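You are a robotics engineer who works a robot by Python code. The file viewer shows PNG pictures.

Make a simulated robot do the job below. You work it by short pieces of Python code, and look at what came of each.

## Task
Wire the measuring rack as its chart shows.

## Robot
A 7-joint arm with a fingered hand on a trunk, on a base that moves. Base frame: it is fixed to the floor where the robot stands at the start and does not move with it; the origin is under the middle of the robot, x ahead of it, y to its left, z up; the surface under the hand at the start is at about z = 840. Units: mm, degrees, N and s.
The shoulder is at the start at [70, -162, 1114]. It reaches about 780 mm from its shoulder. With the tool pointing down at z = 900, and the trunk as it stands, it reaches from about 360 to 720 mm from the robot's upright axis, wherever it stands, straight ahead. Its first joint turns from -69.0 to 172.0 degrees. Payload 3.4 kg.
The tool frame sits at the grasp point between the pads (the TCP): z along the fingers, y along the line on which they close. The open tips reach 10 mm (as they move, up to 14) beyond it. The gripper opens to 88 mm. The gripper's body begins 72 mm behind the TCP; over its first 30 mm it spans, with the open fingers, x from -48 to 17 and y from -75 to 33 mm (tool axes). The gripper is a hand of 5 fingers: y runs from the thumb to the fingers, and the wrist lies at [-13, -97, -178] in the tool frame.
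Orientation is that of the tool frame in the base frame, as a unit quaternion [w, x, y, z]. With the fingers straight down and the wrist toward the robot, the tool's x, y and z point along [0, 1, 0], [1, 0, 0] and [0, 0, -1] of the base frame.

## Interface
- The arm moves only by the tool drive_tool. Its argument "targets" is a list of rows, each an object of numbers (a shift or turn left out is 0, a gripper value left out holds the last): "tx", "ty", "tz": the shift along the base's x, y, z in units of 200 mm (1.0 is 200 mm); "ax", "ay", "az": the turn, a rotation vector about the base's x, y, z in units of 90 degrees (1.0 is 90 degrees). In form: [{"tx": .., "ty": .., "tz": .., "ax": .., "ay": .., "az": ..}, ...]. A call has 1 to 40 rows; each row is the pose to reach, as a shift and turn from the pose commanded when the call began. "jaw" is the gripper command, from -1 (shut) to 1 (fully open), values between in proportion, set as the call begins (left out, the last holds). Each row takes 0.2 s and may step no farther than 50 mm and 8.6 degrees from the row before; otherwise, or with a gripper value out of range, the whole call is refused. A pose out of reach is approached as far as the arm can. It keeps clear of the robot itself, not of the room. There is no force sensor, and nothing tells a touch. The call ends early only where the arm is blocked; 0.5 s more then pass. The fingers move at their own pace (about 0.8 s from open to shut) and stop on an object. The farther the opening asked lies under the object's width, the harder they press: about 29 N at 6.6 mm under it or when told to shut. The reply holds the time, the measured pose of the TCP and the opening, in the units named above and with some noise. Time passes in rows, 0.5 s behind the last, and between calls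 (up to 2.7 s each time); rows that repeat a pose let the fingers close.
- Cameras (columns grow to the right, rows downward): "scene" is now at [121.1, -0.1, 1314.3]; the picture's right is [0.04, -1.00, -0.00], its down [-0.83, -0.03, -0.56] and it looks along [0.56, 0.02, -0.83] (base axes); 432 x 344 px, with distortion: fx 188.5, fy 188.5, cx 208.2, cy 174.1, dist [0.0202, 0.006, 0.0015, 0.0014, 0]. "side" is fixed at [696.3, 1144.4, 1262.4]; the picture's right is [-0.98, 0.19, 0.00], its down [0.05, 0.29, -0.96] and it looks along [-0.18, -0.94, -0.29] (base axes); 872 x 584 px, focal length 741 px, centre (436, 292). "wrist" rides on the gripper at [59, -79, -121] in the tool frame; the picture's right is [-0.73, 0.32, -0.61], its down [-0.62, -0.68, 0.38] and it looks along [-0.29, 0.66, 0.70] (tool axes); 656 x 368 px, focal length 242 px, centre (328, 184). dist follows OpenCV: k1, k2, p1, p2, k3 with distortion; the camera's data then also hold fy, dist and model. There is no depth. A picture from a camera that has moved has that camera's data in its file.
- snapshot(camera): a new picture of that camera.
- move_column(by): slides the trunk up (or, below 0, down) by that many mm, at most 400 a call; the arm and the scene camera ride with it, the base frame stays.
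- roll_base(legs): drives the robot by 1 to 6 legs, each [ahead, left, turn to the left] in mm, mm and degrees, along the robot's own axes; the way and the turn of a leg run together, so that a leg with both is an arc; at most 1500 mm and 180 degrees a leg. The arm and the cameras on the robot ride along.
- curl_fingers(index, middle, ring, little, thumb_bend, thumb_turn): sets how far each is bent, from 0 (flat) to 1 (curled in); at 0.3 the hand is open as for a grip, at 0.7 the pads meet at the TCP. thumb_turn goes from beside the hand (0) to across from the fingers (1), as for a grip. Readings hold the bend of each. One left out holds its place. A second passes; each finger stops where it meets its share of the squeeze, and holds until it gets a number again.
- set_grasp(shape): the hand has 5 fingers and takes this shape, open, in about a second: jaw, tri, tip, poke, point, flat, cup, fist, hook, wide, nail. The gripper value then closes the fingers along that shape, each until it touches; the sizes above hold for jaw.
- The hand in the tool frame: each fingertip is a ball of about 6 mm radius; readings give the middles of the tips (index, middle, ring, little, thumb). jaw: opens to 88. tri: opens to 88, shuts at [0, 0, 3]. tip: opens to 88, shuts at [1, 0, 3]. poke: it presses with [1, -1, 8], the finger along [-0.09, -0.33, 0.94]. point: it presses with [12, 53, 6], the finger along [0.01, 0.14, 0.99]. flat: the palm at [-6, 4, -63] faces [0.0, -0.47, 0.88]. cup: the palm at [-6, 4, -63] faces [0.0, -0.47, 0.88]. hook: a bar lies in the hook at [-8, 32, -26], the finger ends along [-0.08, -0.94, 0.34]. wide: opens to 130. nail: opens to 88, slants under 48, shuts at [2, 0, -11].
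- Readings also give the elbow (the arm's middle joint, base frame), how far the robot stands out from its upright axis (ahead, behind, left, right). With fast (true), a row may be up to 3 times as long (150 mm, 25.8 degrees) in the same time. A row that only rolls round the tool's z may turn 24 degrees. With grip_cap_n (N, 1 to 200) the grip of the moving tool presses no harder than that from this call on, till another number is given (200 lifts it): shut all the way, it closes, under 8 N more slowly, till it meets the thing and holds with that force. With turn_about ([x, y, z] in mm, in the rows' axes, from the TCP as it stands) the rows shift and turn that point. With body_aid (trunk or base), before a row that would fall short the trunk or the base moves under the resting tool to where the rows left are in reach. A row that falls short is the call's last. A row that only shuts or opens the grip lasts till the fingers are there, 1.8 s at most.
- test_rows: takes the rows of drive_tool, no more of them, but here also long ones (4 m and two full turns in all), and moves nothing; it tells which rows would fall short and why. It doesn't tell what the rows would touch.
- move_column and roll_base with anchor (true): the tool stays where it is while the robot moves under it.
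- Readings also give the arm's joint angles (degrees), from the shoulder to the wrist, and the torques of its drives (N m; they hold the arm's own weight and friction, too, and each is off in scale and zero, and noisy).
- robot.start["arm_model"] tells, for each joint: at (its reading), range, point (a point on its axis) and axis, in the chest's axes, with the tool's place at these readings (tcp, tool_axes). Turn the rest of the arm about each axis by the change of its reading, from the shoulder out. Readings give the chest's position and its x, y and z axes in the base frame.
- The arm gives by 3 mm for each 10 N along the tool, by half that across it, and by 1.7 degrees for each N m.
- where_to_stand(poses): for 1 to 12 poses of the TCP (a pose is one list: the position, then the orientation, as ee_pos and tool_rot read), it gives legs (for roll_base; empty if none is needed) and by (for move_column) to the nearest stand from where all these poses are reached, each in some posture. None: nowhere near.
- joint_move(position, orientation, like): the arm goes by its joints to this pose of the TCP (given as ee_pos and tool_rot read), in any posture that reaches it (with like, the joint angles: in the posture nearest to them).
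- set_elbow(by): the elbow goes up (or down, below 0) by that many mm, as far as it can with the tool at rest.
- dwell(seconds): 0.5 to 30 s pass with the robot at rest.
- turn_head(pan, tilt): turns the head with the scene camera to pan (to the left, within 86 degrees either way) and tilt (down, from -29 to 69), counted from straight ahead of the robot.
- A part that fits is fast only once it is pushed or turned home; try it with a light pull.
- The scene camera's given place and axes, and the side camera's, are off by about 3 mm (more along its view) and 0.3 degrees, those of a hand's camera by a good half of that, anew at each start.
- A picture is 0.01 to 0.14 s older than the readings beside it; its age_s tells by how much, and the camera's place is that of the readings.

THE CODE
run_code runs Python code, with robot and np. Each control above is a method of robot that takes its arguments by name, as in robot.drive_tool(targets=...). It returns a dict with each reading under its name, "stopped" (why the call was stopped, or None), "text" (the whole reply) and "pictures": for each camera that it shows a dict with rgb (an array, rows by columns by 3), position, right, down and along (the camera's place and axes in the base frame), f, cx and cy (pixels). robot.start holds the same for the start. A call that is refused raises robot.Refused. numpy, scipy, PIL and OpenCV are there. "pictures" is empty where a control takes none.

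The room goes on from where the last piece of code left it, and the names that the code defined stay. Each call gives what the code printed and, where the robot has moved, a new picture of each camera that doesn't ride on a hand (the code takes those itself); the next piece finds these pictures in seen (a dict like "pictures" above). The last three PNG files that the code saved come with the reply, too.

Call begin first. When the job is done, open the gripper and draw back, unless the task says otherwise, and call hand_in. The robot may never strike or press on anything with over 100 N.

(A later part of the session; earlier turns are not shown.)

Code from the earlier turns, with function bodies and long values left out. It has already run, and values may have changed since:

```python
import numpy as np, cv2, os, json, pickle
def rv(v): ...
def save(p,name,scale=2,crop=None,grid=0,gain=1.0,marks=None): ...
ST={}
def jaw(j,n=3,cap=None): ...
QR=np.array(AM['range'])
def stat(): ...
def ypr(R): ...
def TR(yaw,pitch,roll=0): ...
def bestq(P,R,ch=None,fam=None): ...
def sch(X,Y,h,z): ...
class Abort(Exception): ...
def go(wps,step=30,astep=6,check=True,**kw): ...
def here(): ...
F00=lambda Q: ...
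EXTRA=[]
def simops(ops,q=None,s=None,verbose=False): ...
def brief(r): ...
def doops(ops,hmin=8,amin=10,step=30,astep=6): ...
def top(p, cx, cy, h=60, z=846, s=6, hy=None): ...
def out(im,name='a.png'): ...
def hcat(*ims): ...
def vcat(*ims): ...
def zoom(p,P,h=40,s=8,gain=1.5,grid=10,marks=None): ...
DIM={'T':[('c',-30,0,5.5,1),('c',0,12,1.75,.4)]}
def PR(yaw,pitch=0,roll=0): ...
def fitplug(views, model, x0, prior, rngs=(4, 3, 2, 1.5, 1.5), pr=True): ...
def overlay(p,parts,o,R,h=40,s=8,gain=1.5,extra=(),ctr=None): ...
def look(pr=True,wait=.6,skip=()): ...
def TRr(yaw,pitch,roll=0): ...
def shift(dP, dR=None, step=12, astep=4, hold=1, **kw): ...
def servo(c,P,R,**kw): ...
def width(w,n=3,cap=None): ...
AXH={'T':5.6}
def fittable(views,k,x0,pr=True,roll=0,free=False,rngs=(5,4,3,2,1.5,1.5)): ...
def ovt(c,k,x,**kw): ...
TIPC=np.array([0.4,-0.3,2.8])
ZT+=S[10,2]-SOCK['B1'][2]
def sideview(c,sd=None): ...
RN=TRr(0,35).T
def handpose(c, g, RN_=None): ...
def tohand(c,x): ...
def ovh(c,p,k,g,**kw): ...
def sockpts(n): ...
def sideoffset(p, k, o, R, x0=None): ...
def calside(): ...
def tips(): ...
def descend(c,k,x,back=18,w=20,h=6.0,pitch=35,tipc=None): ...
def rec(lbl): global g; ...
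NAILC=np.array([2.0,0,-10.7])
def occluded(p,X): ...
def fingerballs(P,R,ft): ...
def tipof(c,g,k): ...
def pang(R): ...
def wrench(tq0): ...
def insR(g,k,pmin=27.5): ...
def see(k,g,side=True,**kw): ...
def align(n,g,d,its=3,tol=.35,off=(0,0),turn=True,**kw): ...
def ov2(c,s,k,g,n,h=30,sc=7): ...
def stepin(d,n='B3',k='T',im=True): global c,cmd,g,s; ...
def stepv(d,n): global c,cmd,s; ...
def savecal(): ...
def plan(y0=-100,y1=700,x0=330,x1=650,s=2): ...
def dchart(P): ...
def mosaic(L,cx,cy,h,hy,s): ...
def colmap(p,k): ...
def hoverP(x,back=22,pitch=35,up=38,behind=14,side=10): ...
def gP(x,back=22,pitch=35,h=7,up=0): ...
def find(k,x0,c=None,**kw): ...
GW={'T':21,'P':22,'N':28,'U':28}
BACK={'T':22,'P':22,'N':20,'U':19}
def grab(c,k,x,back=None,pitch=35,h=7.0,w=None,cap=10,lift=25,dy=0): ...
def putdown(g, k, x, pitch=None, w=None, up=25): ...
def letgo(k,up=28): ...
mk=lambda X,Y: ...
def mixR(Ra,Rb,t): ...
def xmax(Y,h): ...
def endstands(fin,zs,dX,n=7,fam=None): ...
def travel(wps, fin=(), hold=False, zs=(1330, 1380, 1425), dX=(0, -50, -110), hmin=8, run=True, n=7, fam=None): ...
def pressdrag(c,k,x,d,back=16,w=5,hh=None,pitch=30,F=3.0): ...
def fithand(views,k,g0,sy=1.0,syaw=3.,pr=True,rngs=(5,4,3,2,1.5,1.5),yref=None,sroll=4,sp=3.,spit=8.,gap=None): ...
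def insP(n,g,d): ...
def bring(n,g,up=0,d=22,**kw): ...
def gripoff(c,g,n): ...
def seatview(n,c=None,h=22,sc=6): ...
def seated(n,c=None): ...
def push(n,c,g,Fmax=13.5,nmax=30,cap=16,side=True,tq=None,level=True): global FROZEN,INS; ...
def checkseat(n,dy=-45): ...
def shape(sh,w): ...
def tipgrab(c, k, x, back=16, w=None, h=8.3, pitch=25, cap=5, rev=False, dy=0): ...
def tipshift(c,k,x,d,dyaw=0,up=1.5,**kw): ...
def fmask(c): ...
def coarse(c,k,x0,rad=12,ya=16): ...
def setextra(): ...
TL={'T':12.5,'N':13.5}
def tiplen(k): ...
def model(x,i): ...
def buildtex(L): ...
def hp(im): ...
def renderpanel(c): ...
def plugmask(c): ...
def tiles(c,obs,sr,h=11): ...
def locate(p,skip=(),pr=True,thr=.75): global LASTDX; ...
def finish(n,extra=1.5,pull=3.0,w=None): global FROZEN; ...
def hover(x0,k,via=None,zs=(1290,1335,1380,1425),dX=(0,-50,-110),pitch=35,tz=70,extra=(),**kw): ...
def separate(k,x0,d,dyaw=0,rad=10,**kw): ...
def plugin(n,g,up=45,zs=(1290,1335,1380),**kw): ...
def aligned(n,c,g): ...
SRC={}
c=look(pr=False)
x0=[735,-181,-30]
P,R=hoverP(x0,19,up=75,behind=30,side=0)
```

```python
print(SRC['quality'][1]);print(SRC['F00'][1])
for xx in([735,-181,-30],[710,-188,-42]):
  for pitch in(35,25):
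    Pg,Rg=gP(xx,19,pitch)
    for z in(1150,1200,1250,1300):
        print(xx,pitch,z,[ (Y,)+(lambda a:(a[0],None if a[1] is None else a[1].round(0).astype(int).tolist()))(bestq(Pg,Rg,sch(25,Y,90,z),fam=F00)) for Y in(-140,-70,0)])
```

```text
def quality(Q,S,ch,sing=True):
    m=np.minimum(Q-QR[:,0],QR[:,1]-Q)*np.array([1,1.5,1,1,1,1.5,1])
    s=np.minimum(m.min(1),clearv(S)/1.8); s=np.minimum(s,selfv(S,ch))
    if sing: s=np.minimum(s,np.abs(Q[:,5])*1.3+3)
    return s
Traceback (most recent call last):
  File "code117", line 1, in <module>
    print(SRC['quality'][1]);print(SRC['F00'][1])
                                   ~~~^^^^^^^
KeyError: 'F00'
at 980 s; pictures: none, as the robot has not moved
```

```python
for xx in([735,-181,-30],[710,-188,-42]):
  for pitch in(35,25):
    Pg,Rg=gP(xx,19,pitch)
    for z in(1150,1200,1250,1300):
        print(xx,pitch,z,[ (Y,)+(lambda a:(a[0],None if a[1] is None else a[1].round(0).astype(int).tolist()))(bestq(Pg,Rg,sch(25,Y,90,z),fam=F00)) for Y in(-140,-70,0)])
print(QR)
```

```text
[735, -181, -30] 35 1150 [(-140, -99, None), (-70, 2.4, [-56, 100, -59, 61, 140, -41, 170]), (0, 1.9, [102, 126, -131, 56, 53, -80, 170])]
[735, -181, -30] 35 1200 [(-140, -99, None), (-70, -99, None), (0, 5.3, [121, 127, -137, 45, 42, -77, 166])]
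[735, -181, -30] 35 1250 [(-140, -99, None), (-70, 6.2, [16, 73, -136, 33, 151, -47, 166]), (0, 8.0, [-39, 61, -2, 21, 68, -61, 164])]
[735, -181, -30] 35 1300 [(-140, -99, None), (-70, -99, None), (0, -99, None)]
[735, -181, -30] 25 1150 [(-140, 12.0, [-51, 101, -51, 54, 142, -56, 160]), (-70, 15.9, [-2, 96, -101, 53, 138, -51, 156]), (0, 8.7, [95, 119, -138, 47, 76, -74, 157])]
[735, -181, -30] 25 1200 [(-140, 6.9, [38, 87, -126, 43, 126, -61, 165]), (-70, 17.9, [11, 86, -118, 42, 145, -52, 154]), (0, 6.6, [124, 123, -139, 33, 52, -77, 150])]
[735, -181, -30] 25 1250 [(-140, 14.5, [13, 70, -118, 17, 147, -66, 154]), (-70, -99, None), (0, -99, None)]
[735, -181, -30] 25 1300 [(-140, -99, None), (-70, -99, None), (0, -99, None)]
[710, -188, -42] 35 1150 [(-140, 3.0, [65, 99, -128, 57, 98, -78, -169]), (-70, 1.1, [-62, 99, -53, 58, 149, -50, 171]), (0, -6.2, [32, 94, -144, 53, 143, -48, 167])]
[710, -188, -42] 35 1200 [(-140, 1.3, [-49, 80, -8, 47, 90, -80, -171]), (-70, -99, None), (0, 1.9, [-44, 81, -62, 41, 136, -53, 170])]
[710, -188, -42] 35 1250 [(-140, -99, None), (-70, 4.0, [10, 71, -132, 26, 160, -59, 168]), (0, -99, None)]
[710, -188, -42] 35 1300 [(-140, -99, None), (-70, -99, None), (0, -99, None)]
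[710, -188, -42] 25 1150 [(-140, 7.4, [-55, 100, -48, 52, 149, -63, 165]), (-70, 13.5, [-19, 95, -88, 51, 150, -58, 159]), (0, 3.8, [95, 117, -142, 44, 86, -78, 164])]
[710, -188, -42] 25 1200 [(-140, 3.6, [42, 85, -136, 40, 137, -67, 168]), (-70, 12.5, [6, 85, -114, 39, 151, -60, 158]), (0, 5.5, [-60, 70, -8, 28, 108, -69, 158])]
[710, -188, -42] 25 1250 [(-140, -99, None), (-70, -99, None), (0, -99, None)]
[710, -188, -42] 25 1300 [(-140, -99, None), (-70, -99, None), (0, -99, None)]
[[ -66.  170.]
 [ -23.  147.]
 [-147.  147.]
 [   2.  144.]
 [-164.  164.]
 [ -81.   81.]
 [-172.  172.]]
at 980 s; pictures: none, as the robot has not moved
```

```python
ops=[('go',([430,-170,1020],TR(30,10,5))),('anchor',-100,-40),('acol',1330),('go',([540,-160,980],TR(10,25,0))),('anchor',25,-70),('acol',1200),('go',([680,-160,925],TR(-20,25)))]
r=simops(ops,verbose=True);print(brief(r))
r2=simops([('go',gP(x0,16,25))],q=r['q'],s=r['s']);print(brief(r2))
r2=simops([('go',gP([710,-188,-42],16,25))],q=r['q'],s=r['s']);print(brief(r2))
```

```text
go True [ 430. -170. 1020.] [ -15.   88. -112.   73.  -56.  -13.  -51.] 33 161 144
   anchor True [ 430. -170. 1020.] [ -13.   94. -109.  104.  -13.  -33.  -99.] 33 161 144
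   acol True [ 430. -170. 1020.] [ -13.  110. -115.  116.  -27.  -32.  -91.] 28 159 144
   go True [ 540. -160.  980.] [ -30.  101.  -89.   92.   21.  -18. -106.] 28 105 144
   anchor True [ 540. -160.  980.] [ -26.  104.  -87.  122.   17.  -46. -101.] 22 105 144
   acol True [ 540. -160.  980.] [ -23.  128. -102.  135.    1.  -34.  -92.] 9 105 144
   go True [ 680. -160.  925.] [-65. 116. -71.  83.   8.  24. -58.] 1 63 93
{'ok': True, 'mm': 1, 'arm': 63, 'hand': 93, 'leg': 111, 'q': array([-65., 116., -71.,  83.,   8.,  24., -58.]), 'me': 1, 's': array([  25.,  -70.,   90., 1200.])}
{'ok': True, 'mm': 1, 'arm': 48, 'hand': 4, 'leg': 999, 'q': array([-56.,  83., -33.,  40., -56.,  58., -21.]), 'me': 10, 's': array([  25.,  -70.,   90., 1200.])}
{'ok': True, 'mm': 1, 'arm': 48, 'hand': 4, 'leg': 999, 'q': array([-53.,  81., -32.,  37., -54.,  67., -15.]), 'me': 13, 's': array([  25.,  -70.,   90., 1200.])}
at 980 s; pictures: none, as the robot has not moved
```

```python
import time
rng=np.random.default_rng(1);res=[];t0=time.time()
while time.time()-t0<40:
    Ye=rng.choice([-130,-100,-70,-40]);ze=rng.choice([1180,1200,1230]);z1=rng.choice([1280,1330,1380])
    ops=[('go',([rng.uniform(400,520),rng.uniform(-220,-100),1020],TR(rng.uniform(0,50),rng.uniform(-5,30),0))),('anchor',rng.uniform(-150,-40),Ye),('acol',z1),('go',([rng.uniform(560,660),rng.uniform(-200,-100),rng.uniform(950,1000)],TR(rng.uniform(-25,20),rng.uniform(10,35),0))),('anchor',25,Ye),('go',([680,-160,925],TR(-20,25))),('acol',ze)]
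    r=simops(ops)
    if not r['ok'] or r['arm']<20: continue
    r2=simops([('go',gP(x0,16,25),gP([710,-188,-42],16,25))],q=r['q'],s=r['s'])
    if not r2['ok']: continue
    res.append((min(r['mm'],r2['mm']),ops,r,r2))
res.sort(key=lambda a:-a[0]);print(len(res))
for a in res[:6]: print(a[0],brief(a[2]),a[3]['q'])
```

```text
117
21 {'ok': True, 'mm': 29, 'arm': 92, 'hand': 93, 'leg': 111, 'q': array([   9.,  116., -101.,   85.,  -71.,   44.,   -7.]), 'me': 31, 's': array([  25.,  -70.,   90., 1180.])} [  14.   89. -121.   43.  -30.   60.  -21.]
21 {'ok': True, 'mm': 28, 'arm': 91, 'hand': 93, 'leg': 111, 'q': array([ -0., 116., -97.,  85., -65.,  40., -10.]), 'me': 31, 's': array([  25.,  -70.,   90., 1180.])} [   5.   89. -111.   43.  -31.   60.  -21.]
19 {'ok': True, 'mm': 30, 'arm': 88, 'hand': 93, 'leg': 111, 'q': array([-16., 112., -91.,  83., -54.,  34., -14.]), 'me': 35, 's': array([  25.,  -70.,   90., 1200.])} [-12.  84. -92.  37. -33.  62. -21.]
19 {'ok': True, 'mm': 27, 'arm': 87, 'hand': 93, 'leg': 111, 'q': array([-18., 112., -89.,  83., -52.,  33., -15.]), 'me': 35, 's': array([  25.,  -70.,   90., 1200.])} [-14.  84. -89.  37. -34.  62. -21.]
17 {'ok': True, 'mm': 24, 'arm': 86, 'hand': 93, 'leg': 88, 'q': array([-32., 117., -81.,  86., -40.,  32., -21.]), 'me': 30, 's': array([  25., -100.,   90., 1180.])} [-32.  90. -63.  44. -42.  64. -15.]
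17 {'ok': True, 'mm': 20, 'arm': 82, 'hand': 93, 'leg': 88, 'q': array([-28., 117., -82.,  86., -44.,  34., -19.]), 'me': 30, 's': array([  25., -100.,   90., 1180.])} [-27.  90. -68.  44. -42.  64. -15.]
at 980 s; pictures: none, as the robot has not moved
```

```python
ops=res[0][1];doops(ops);stat();c=look(pr=False)
out(save(c,None,2,gain=1.5),'a.png');out(top(c,700,-150,h=110,hy=150,s=4),'b.png')
```

```text
t 997.4 P [ 678.9 -160.7  925.9] ypr [-19.9  25.1   0. ] q [  12.  118. -102.   86.  -73.   46.   -6.] elb [ 468.  -31. 1293.] w 24.4 stand [  26.  -71.   90. 1180.] clr ('rack', 95.2)
at 998 s; pictures: scene, side, a.png, b.png
```

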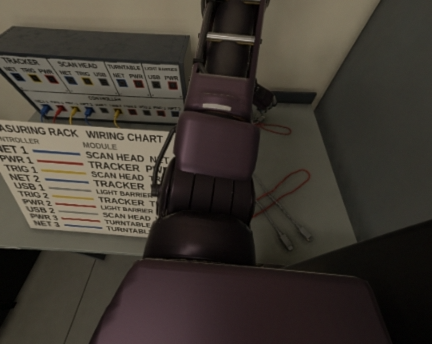

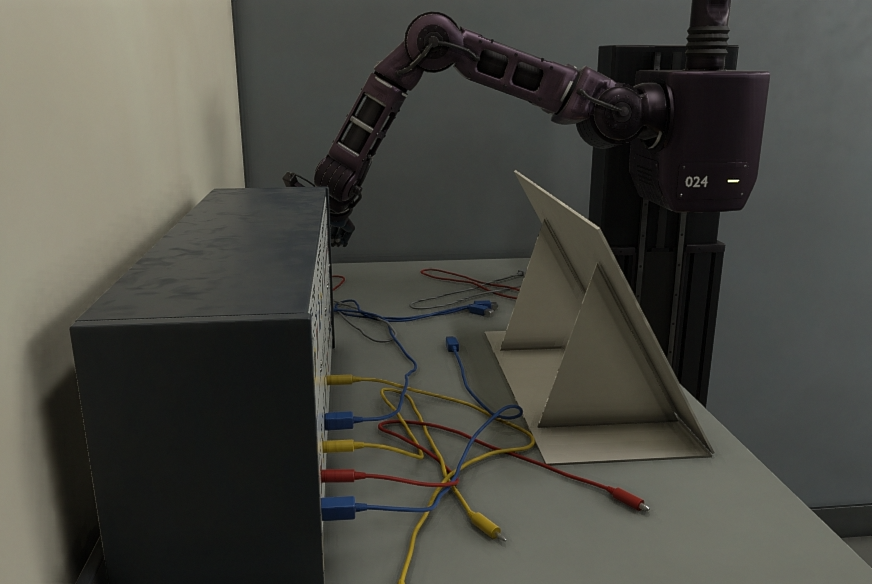

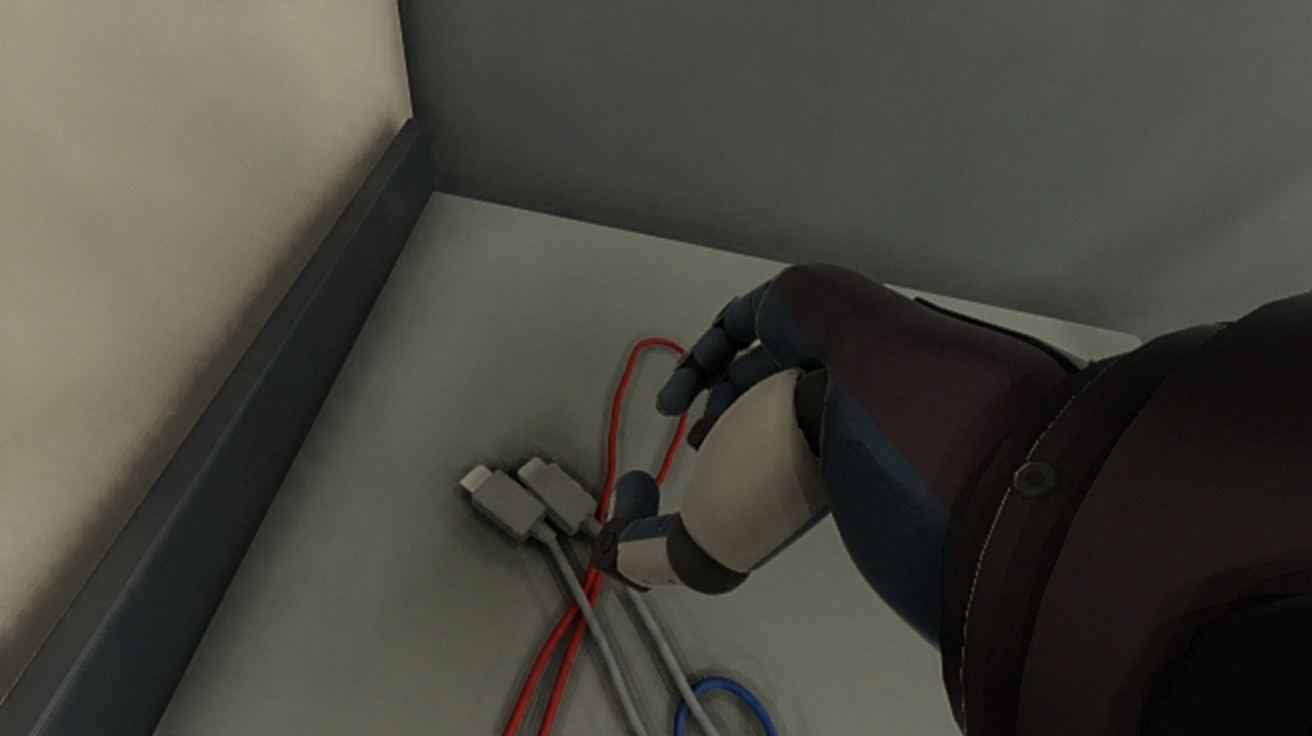

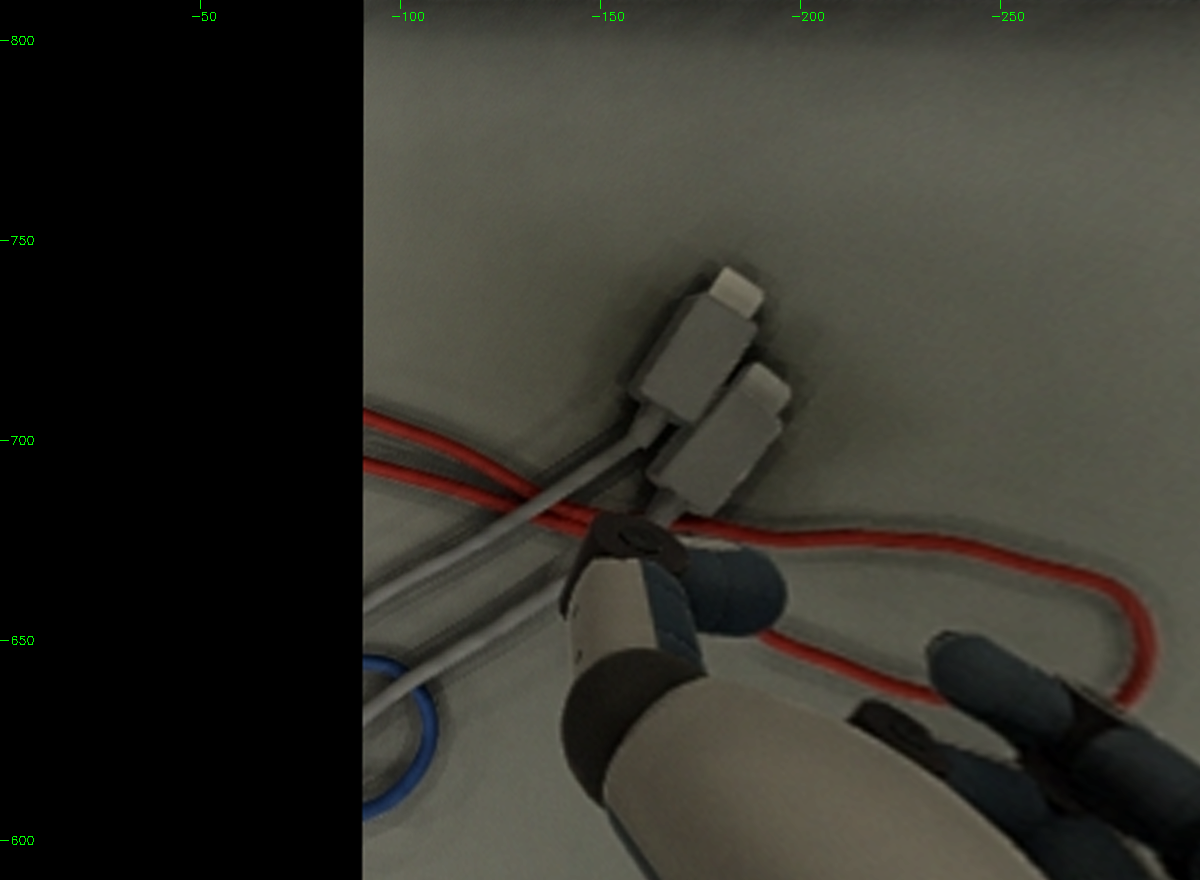

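```python
VU=[c]
for Pq,Rq in [([690,-205,885],TR(-30,25)),([680,-240,890],TR(-30,25,-15)),([700,-190,885],TR(0,15,5))]:
    doops([('go',(Pq,Rq))]);VU.append(look(pr=False))
stat()
out(vcat(hcat(*[zoom(v,[715,-178,845],55,6,gain=2.2) for v in VU[:2]]),hcat(*[zoom(v,[715,-178,845],55,6,gain=2.2) for v in VU[2:]])),'a.png')
```

```text
t 1003.6 P [ 698.6 -190.6  887.2] ypr [-0.3 14.8  4.7] q [  27.  114. -122.   77.  -64.   29.  -40.] elb [ 476.  -57. 1263.] w 24.4 stand [  26.  -72.   90. 1180.] clr ('chart', 96.7)
at 1004 s; pictures: scene, side, a.png
```

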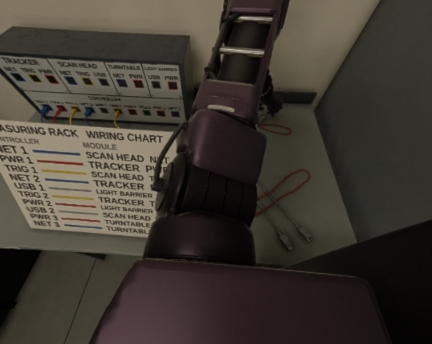

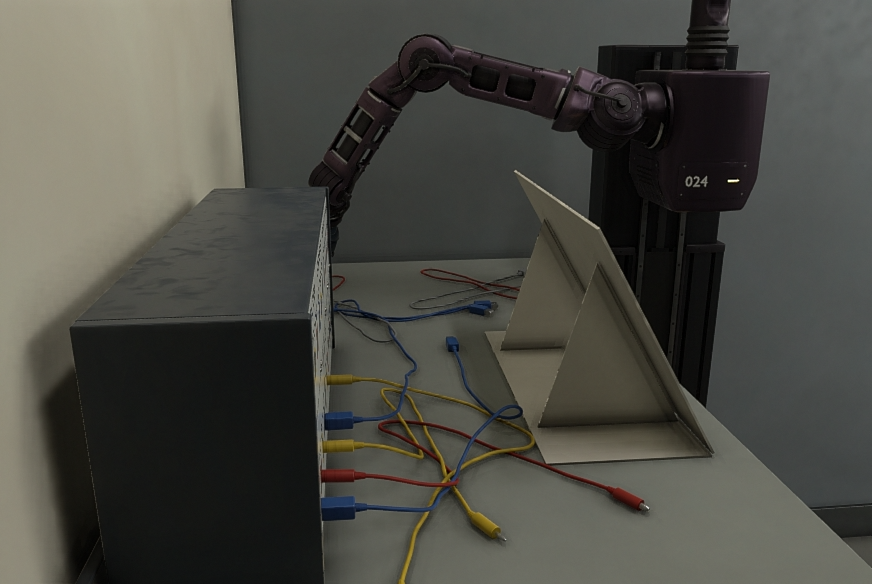

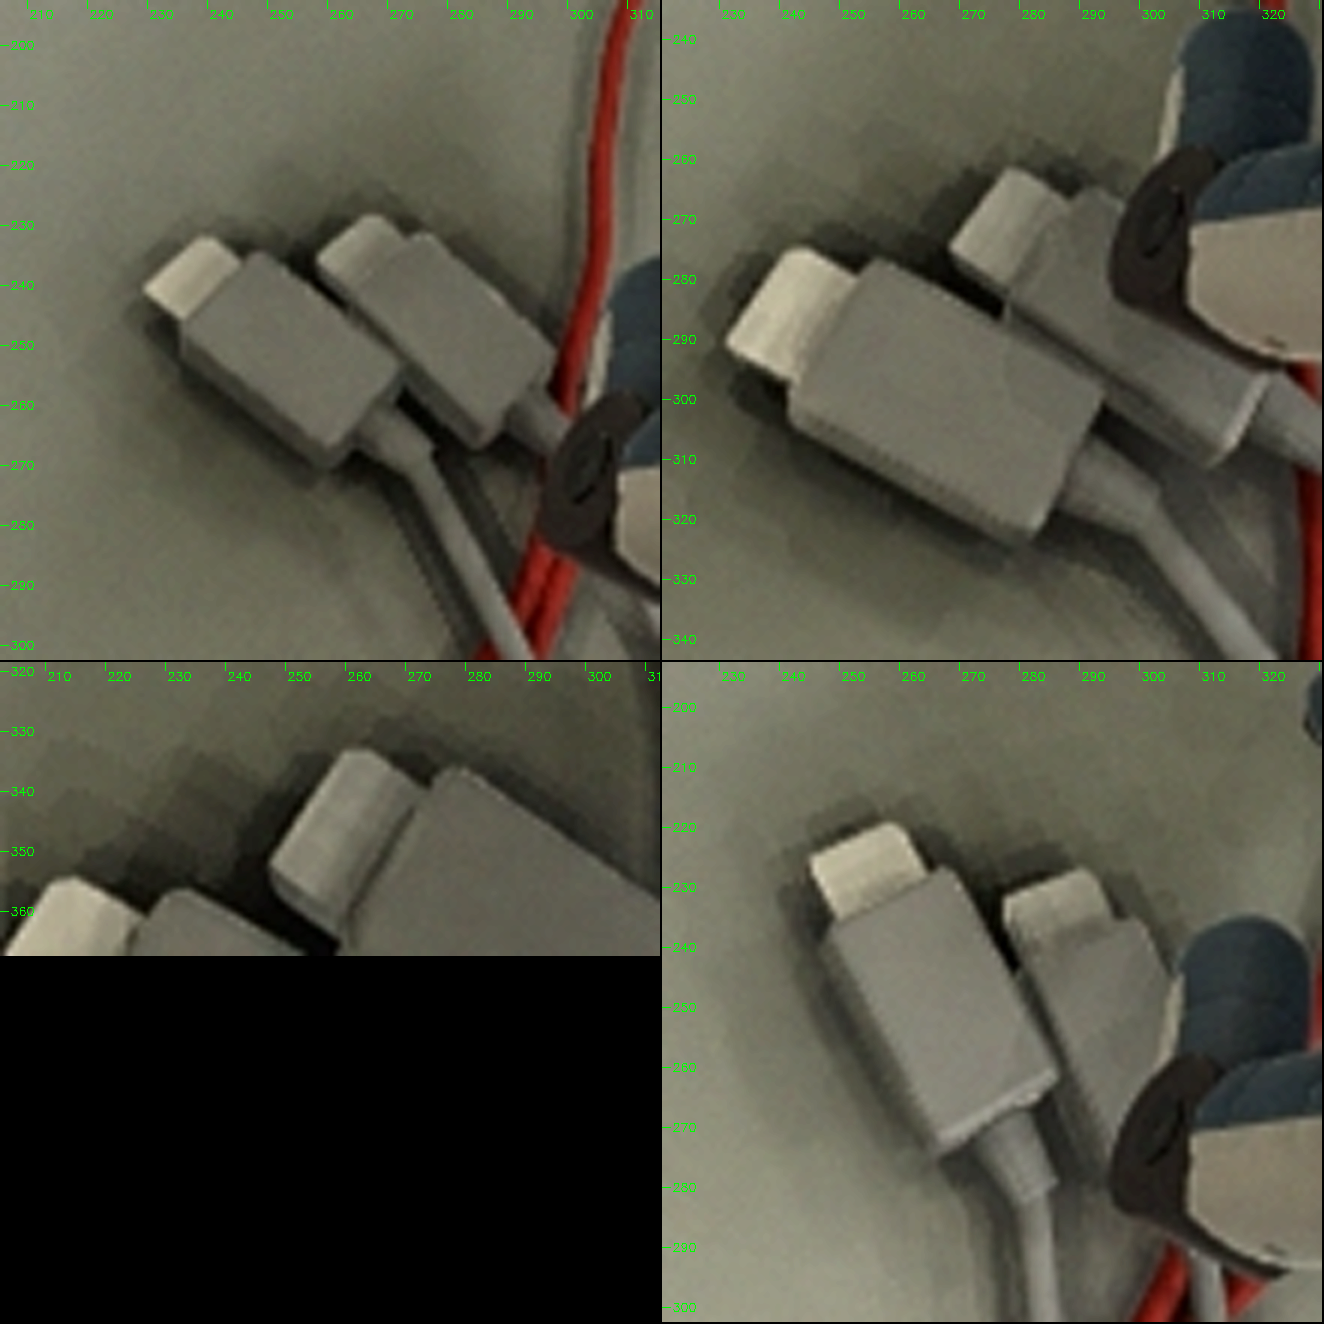

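```python
vs=[VU[0],VU[1],VU[3]]
def modelU(x,i):
    parts=[('b',-x[0],0,x[1],x[2],1),('b',0,x[3],x[4],x[5],1)]
    off=np.r_[x[9+2*i:11+2*i],0]
    return parts,np.r_[x[6],x[7],ZT+x[2]]+off,PR(x[8]),dict(vs[i])
for init in ([29,8.3,4.5,9,6,2.3],[28,8,5.5,10,6,2.3]):
    xu=fitplug(vs,modelU,init+[733,-181,-35]+[0]*6,lambda x:np.r_[x[9:]/.7,(x[5]-2.3)/.5],rngs=(4,3,2,1.5,1.5))
    print(xu.round(2))
out(hcat(*[overlay(v,*modelU(xu,i)[:3],h=40,s=8,gain=2.2) for i,v in enumerate(vs)]))
```

```text
fit n [143, 135, 141] med 0.18
[  29.47    8.25    5.24    9.67    6.17    0.64  732.22 -181.31  -34.22   -0.02   -0.22    0.34    1.5    -0.3    -0.07]
fit n [142, 136, 141] med 0.18
[  29.48    8.25    5.23    9.67    6.17    0.64  732.22 -181.31  -34.22   -0.02   -0.21    0.34    1.5    -0.3    -0.07]
at 1004 s; pictures: a.png
```

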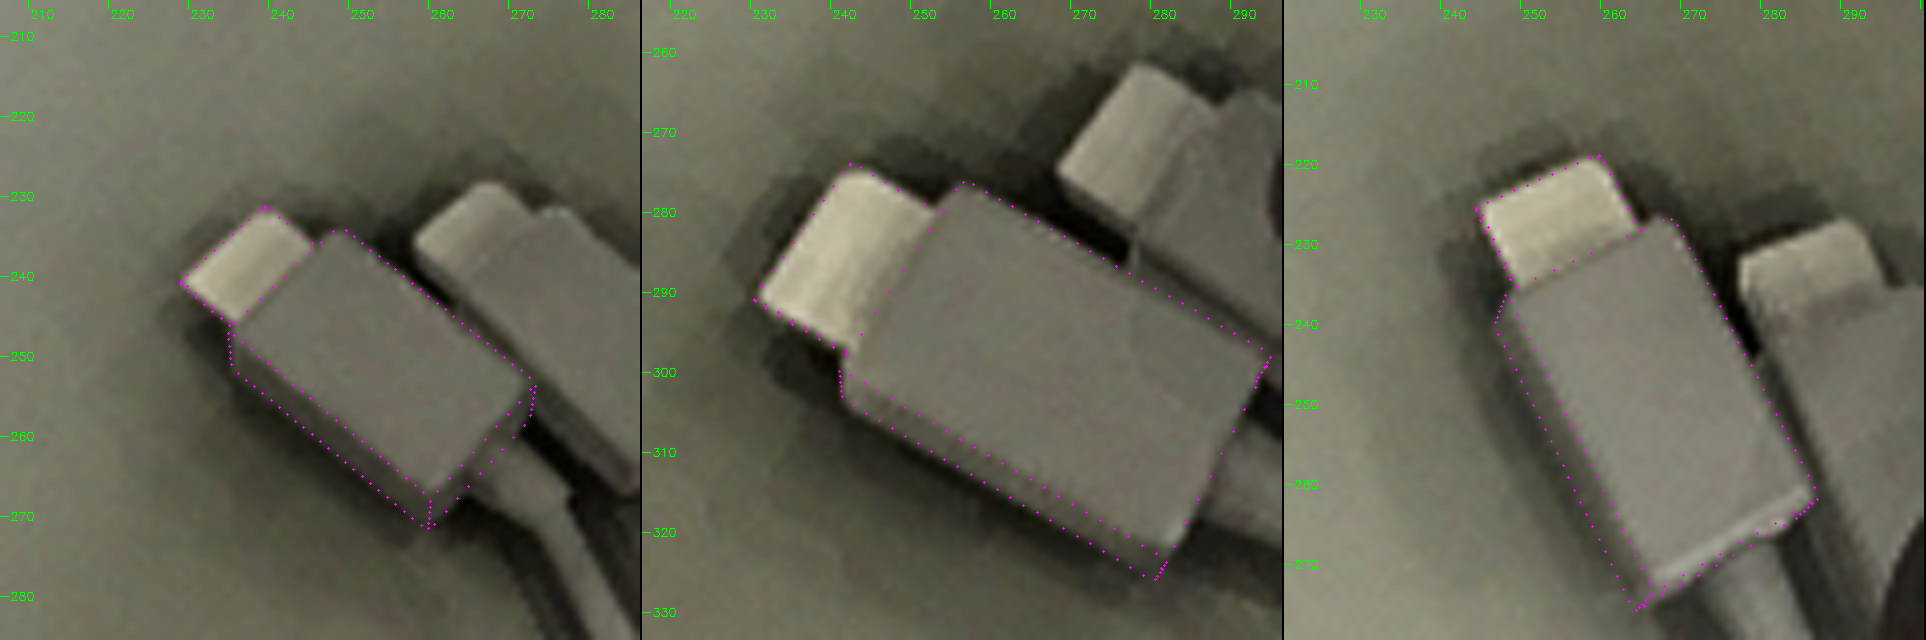

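```python
DIM['U']=[('b',-29.4,0,8.2,5.1,1),('b',0,9.4,6.0,1.6,1)];AXH['U']=5.2;TL['U']=10;GW['U']=26;BACK['U']=20
x=np.r_[732.2,-181.0,ZT+5.2,-34.2,0,0]
R=TR(-34,22);doops([('go',([730,-180,885],R))]);c=look(pr=False)
x=fittable(c,'U',x[[0,1,3]],rngs=(3,2,1.5,1.5))
c0=tipgrab(c,'U',x,back=-5.5,w=19,h=7.8,pitch=22,cap=5);c1=look(pr=False)
out(hcat(ovt(c,'U',x,h=50,s=6,gain=2),ovt(c0,'U',x,h=50,s=6,gain=2),ovt(c1,'U',x,h=50,s=6,gain=2)));stat()
```

```text
fit n [59] med 0.16
plug [ 732.3 -180.6  844.5  -32.8   -0.    -0. ]
tip down err [-0.1  0.7 -0.1] F [ 0.6 -2.1 -4.9]
(7.6, [0.9, 8.0, 3.1], [0.9, -11.1, 4.1])
t 1016.0 P [ 737.8 -183.8  850.3] ypr [-32.8  22.1   0.4] q [  16.   84. -141.   30.   -7.   61.  -42.] elb [ 486.   -8. 1126.] w 7.6 stand [  25.  -70.   90. 1181.] clr ('chart', 23.6)
at 1016 s; pictures: scene, side, a.png
```

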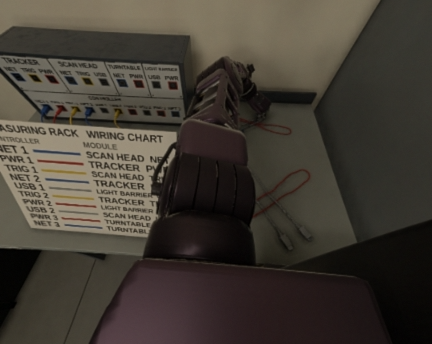

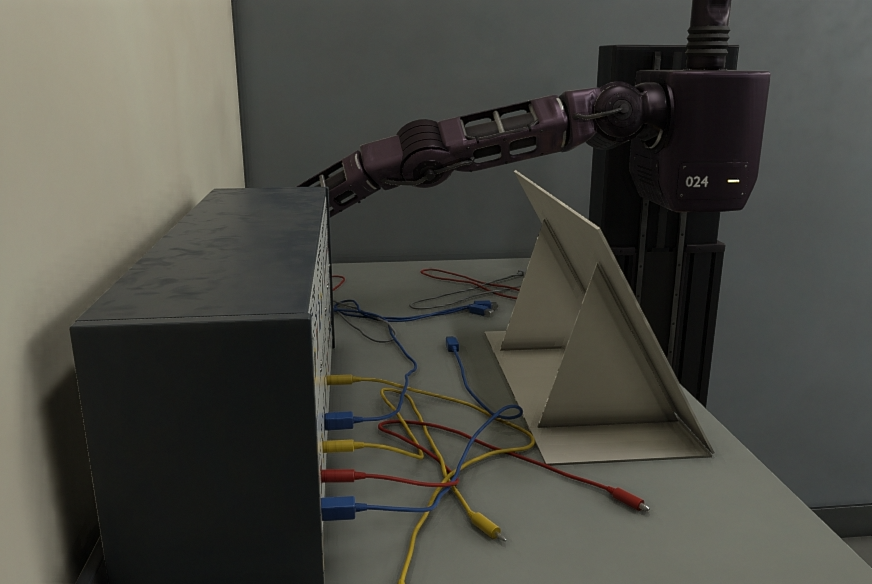

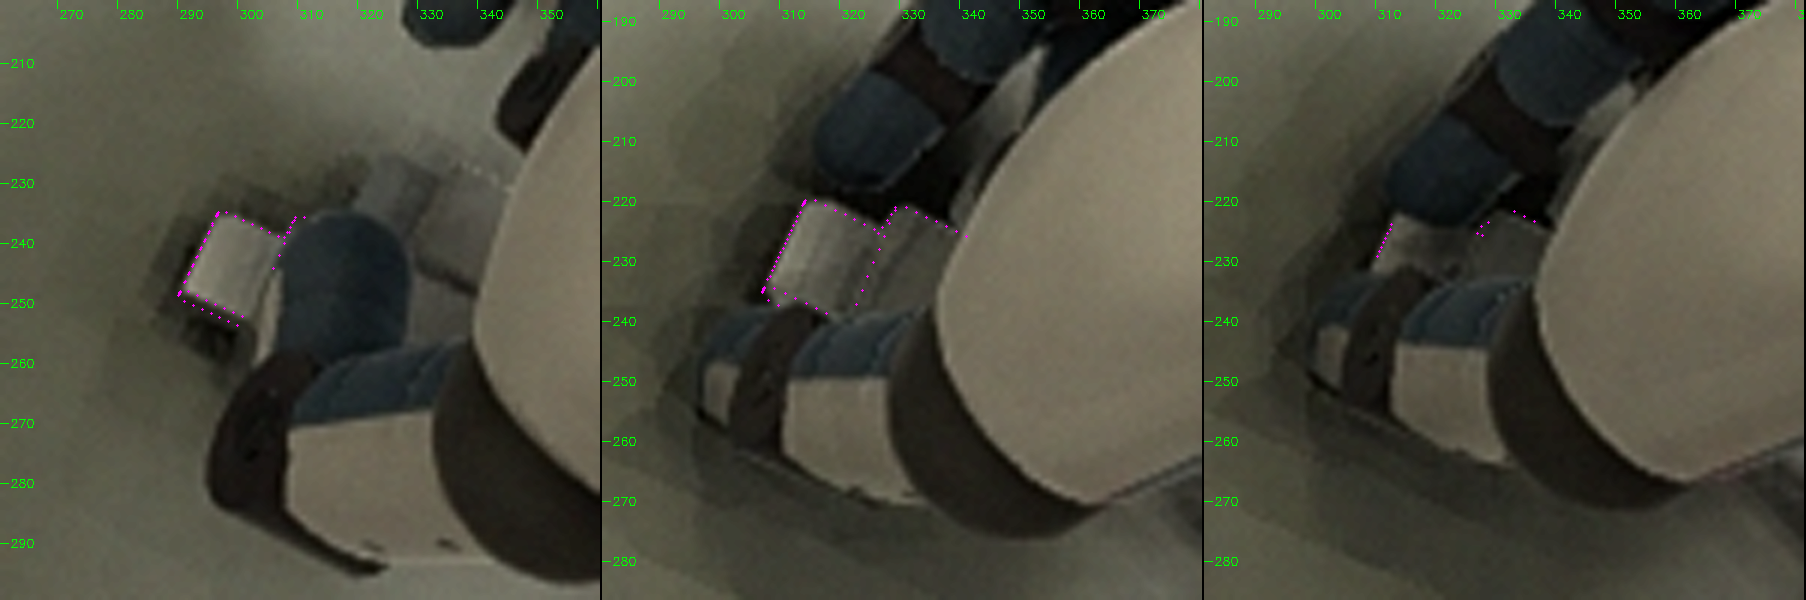

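```python
P0,R0=here();tgt=(P0+[12,40,1],rv([0,0,32])@R0)
for ops in([('go',tgt)],[('anchor',25,-115),('go',tgt)]):
    r=simops(ops);print(brief(r))
    xx=[745,-141,0]
    print('  ',brief(simops([('go',hoverP(xx,20,up=42),gP(xx,20))],q=r['q'],s=r['s'])))
```

```text
{'ok': True, 'mm': 7, 'arm': 42, 'hand': 21, 'leg': 999, 'q': array([  35.,  101., -124.,   62.,  -76.,   38.,  -25.]), 'me': 23, 's': array([  25.,  -70.,   90., 1181.])}
   {'ok': True, 'mm': 30, 'arm': 65, 'hand': -4, 'leg': 999, 'q': array([  24.,  101., -117.,   77., -112.,   35.,   23.]), 'me': 30, 's': array([  25.,  -70.,   90., 1181.])}
{'ok': True, 'mm': 6, 'arm': 46, 'hand': 21, 'leg': 77, 'q': array([  49.,  102., -121.,   63.,  -89.,   50.,  -21.]), 'me': 26, 's': array([  25., -115.,   90., 1181.])}
   {'ok': True, 'mm': 27, 'arm': 90, 'hand': -4, 'leg': 999, 'q': array([  42.,  102., -120.,   78., -114.,   48.,   16.]), 'me': 27, 's': array([  25., -115.,   90., 1181.])}
at 1016 s; pictures: none, as the robot has not moved
```

```python
shift([0,0,1]);shift([12,40,0],rv([0,0,32]),step=6,astep=4);shift([0,0,-1]);c1=look(pr=False)
width(20,5);shift([0,0,32],step=8)
x1=[745,-141,0];go([hoverP(x1,20,up=42,behind=15,side=8)]);shape('nail',GW['U'])
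c=look(pr=False);stat()
out(hcat(zoom(c1,[740,-141,845],60,5,gain=2),top(c,720,-150,h=60,hy=80,s=5)))
```

```text
t 1028.8 P [ 715.  -149.1  879.2] ypr [ 0.  35.3  0.1] q [  18.  108. -111.   87. -117.   36.   28.] elb [ 484.  -31. 1254.] w 25.6 stand [  24.  -70.   90. 1192.] clr ('chart', 86.7)
at 1029 s; pictures: scene, side, a.png
```

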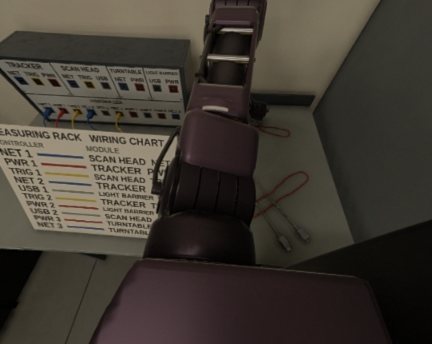

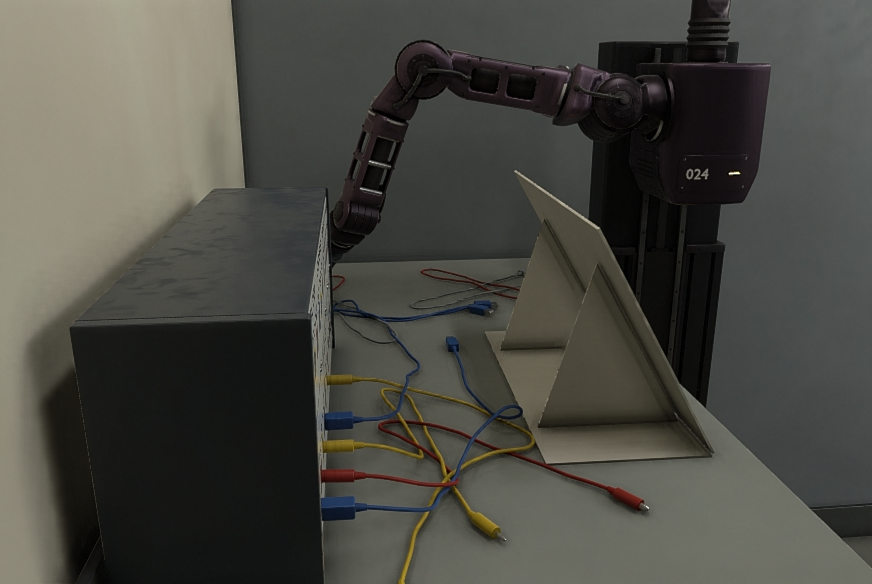

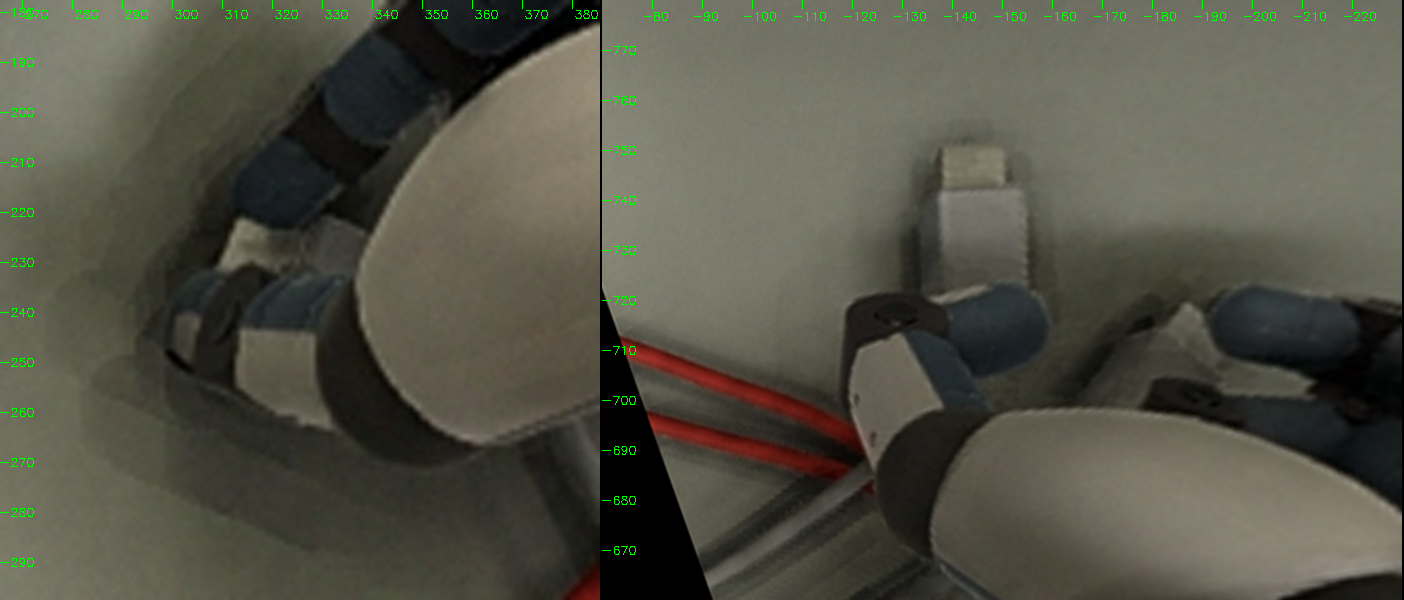

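```python
x=fittable(c,'U',[741.5,-144,0],rngs=(3,2,1.5,1.5));im0=ovt(c,'U',x,h=35,s=5,gain=2)
c,g,im=grab(c,'U',x,h=6.8);out(hcat(im0,im));stat()
```

```text
fit n [83] med 0.18
plug [ 740.8 -144.4  844.5    1.7    0.    -0. ]
down err [  0.8   1.5 -10.2] F [ -2.4  -0.4 -20.8]
hold [13.2 -2.9 10.3  2.4  1.9 -0.7] (9.8, [3.4, 10.5, -10.1], [1.8, -15.0, -11.1])
t 1038.5 P [ 727.9 -144.5  854.4] ypr [ 2.  35.9  1.2] q [  17.  102. -113.   81. -118.   32.   31.] elb [ 490.  -26. 1226.] w 9.8 stand [  26.  -71.   90. 1193.] clr ('chart', 73.8)
at 1039 s; pictures: scene, side, a.png
```

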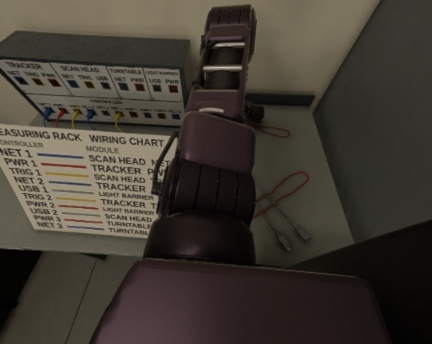

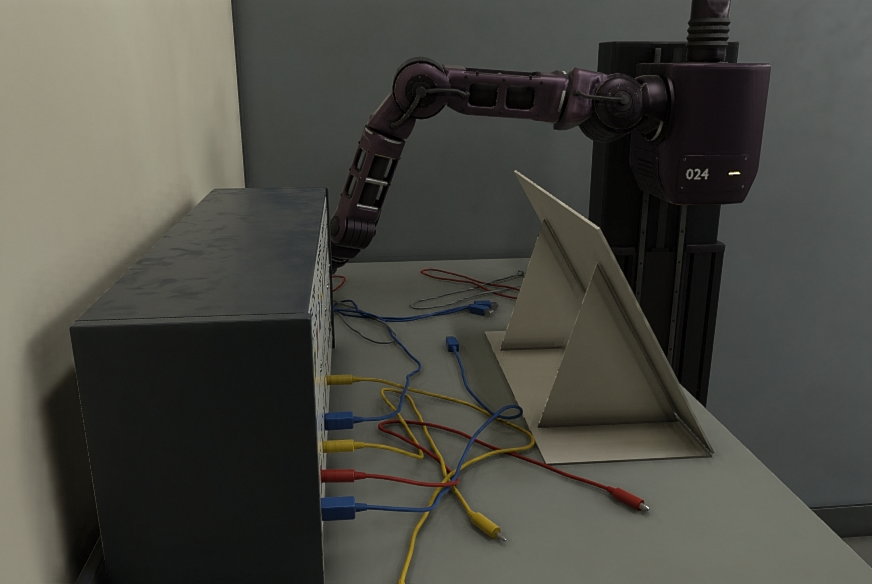

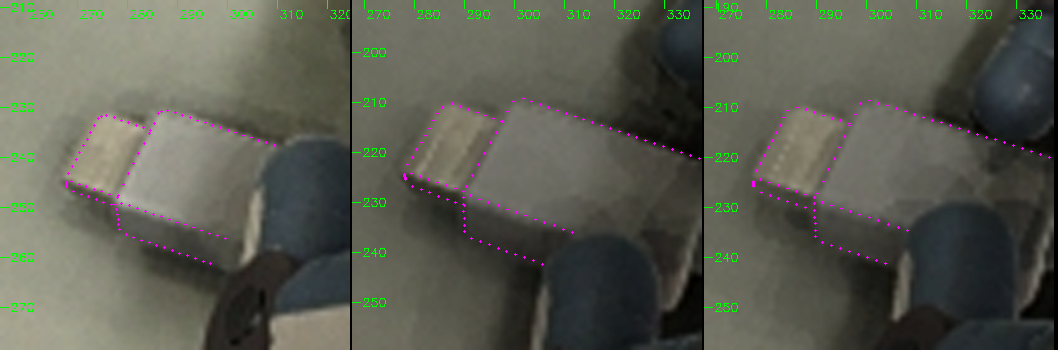

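```python
print(np.array(ST['fingertips']).round(1));print((np.array(ST['fingertips'])@c['R'].T+c['P']).round(1))
print(handpose(c,g)[0].round(1))
out(save(c,None,3,(200,120,520,368),gain=2))
```

```text
[[  3.4  10.5 -10.1]
 [ -6.9  -1.8 -48.6]
 [-21.4  -3.6 -54.4]
 [-30.2  -4.7 -57.3]
 [  1.8 -15.  -11.1]]
[[ 724.3 -155.5  862.9]
 [ 693.  -144.7  888.3]
 [ 677.8 -143.4  884.5]
 [ 669.  -142.5  881.8]
 [ 721.6 -130.1  863.3]]
[ 743.7 -141.3  852.4]
at 1039 s; pictures: a.png
```

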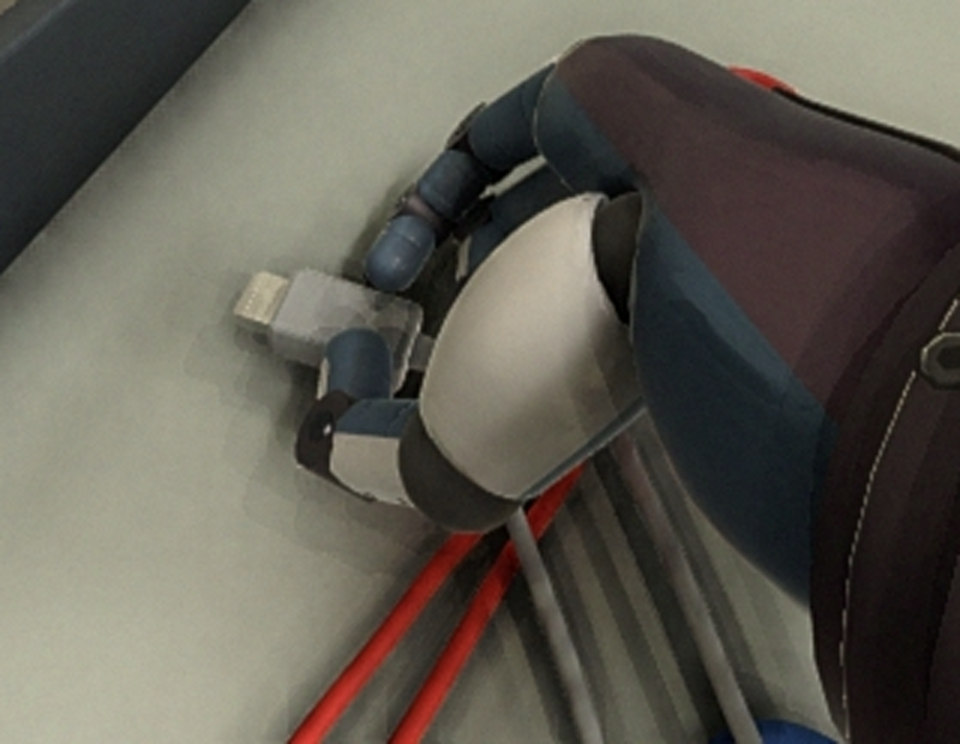

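```python
src='''
def grab(c,k,x,back=None,pitch=35,h=7.0,w=None,cap=10,lift=25,dy=0):
    back=back or BACK[k];width(w or GW[k],3,cap=200);tc=NAILC+[0,-1.0+dy,0]
    def gp(up):
        R=TRr(x[3],pitch);g=x[:3]-PR(x[3])[:,0]*back;g[2]=ZT+h+up;return g-R@tc,R
    servo(c,*gp(16));c=look(pr=False,wait=.5);tq0=np.array(ST['joint torques'])
    servo(c,*gp(2.5),step=6);c=look(pr=False,wait=.5);tq=np.array(ST['joint torques'])
    e=gp(2.5)[0]-c['P']
    if e[2]<-2.8:
        f=wrench(tq0);shift([0,0,32],step=8);out(zoom(c,x[:3],70,6,gain=2));raise Abort('descent blocked %s F %s'%(e.round(1),f.round(1)))
    x1=fittable(c,k,x[[0,1,3]],pr=False,roll=x[5],rngs=(2.5,2,1.5))
    if np.linalg.norm(x1[:2]-x[:2])<3: x=np.r_[x1[:3],x[3:]]
    servo(c,*gp(0));c0=look(pr=False,wait=.5);print('down err',(gp(0)[0]-c0['P']).round(1),'F',wrench(tq).round(1))
    jaw(-1,6,cap=5)
    if cap>5: jaw(-1,2,cap=cap)
    c1=look(pr=False,wait=0);g=tohand(c1,x);g[1]=(ST['fingertips'][0][1]+ST['fingertips'][4][1])/2-.5
    if lift: shift([0,0,lift],step=6)
    c=look(pr=False,wait=.5);g=fithand([(c,c)],k,g,sy=.7,syaw=1.5,pr=False,rngs=(4,3,2,1.5),sroll=1.5);print('hold',g.round(1),tips())
    return c,g,hcat(ovt(c0,k,x,h=35,s=5,gain=2),ovh(c,c,k,g,h=35,s=5,gain=2))
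'''
open('lib33.py','w').write(src);exec(src)
print(brief(simops([('go',(here()[0]+[24,14,0],here()[1]))])))
shift([24,14,0],step=6);shift([0,0,-7],step=4);width(26,5);shift([-12,-8,32],step=8)
c=look(pr=False);x=fittable(c,'U',[767.7,-127.3,4],rngs=(5,4,3,2,1.5,1.5));stat()
out(hcat(ovt(c,'U',x,h=50,s=6,gain=2),top(c,740,-150,h=60,hy=80,s=5)))
```

```text
{'ok': True, 'mm': 36, 'arm': 70, 'hand': 13, 'leg': 999, 'q': array([  17.,   99., -111.,   73., -108.,   32.,   19.]), 'me': 36, 's': array([  26.,  -71.,   90., 1193.])}
fit n [69] med 0.11
plug [ 767.8 -126.   844.5    3.2   -0.    -0. ]
t 1044.6 P [ 739.8 -138.9  878.7] ypr [ 1.8 35.9  1.1] q [  20.  106. -112.   81. -114.   34.   22.] elb [ 487.  -28. 1246.] w 26.6 stand [  25.  -70.   90. 1195.] clr ('chart', 84.6)
at 1045 s; pictures: scene, side, a.png
```

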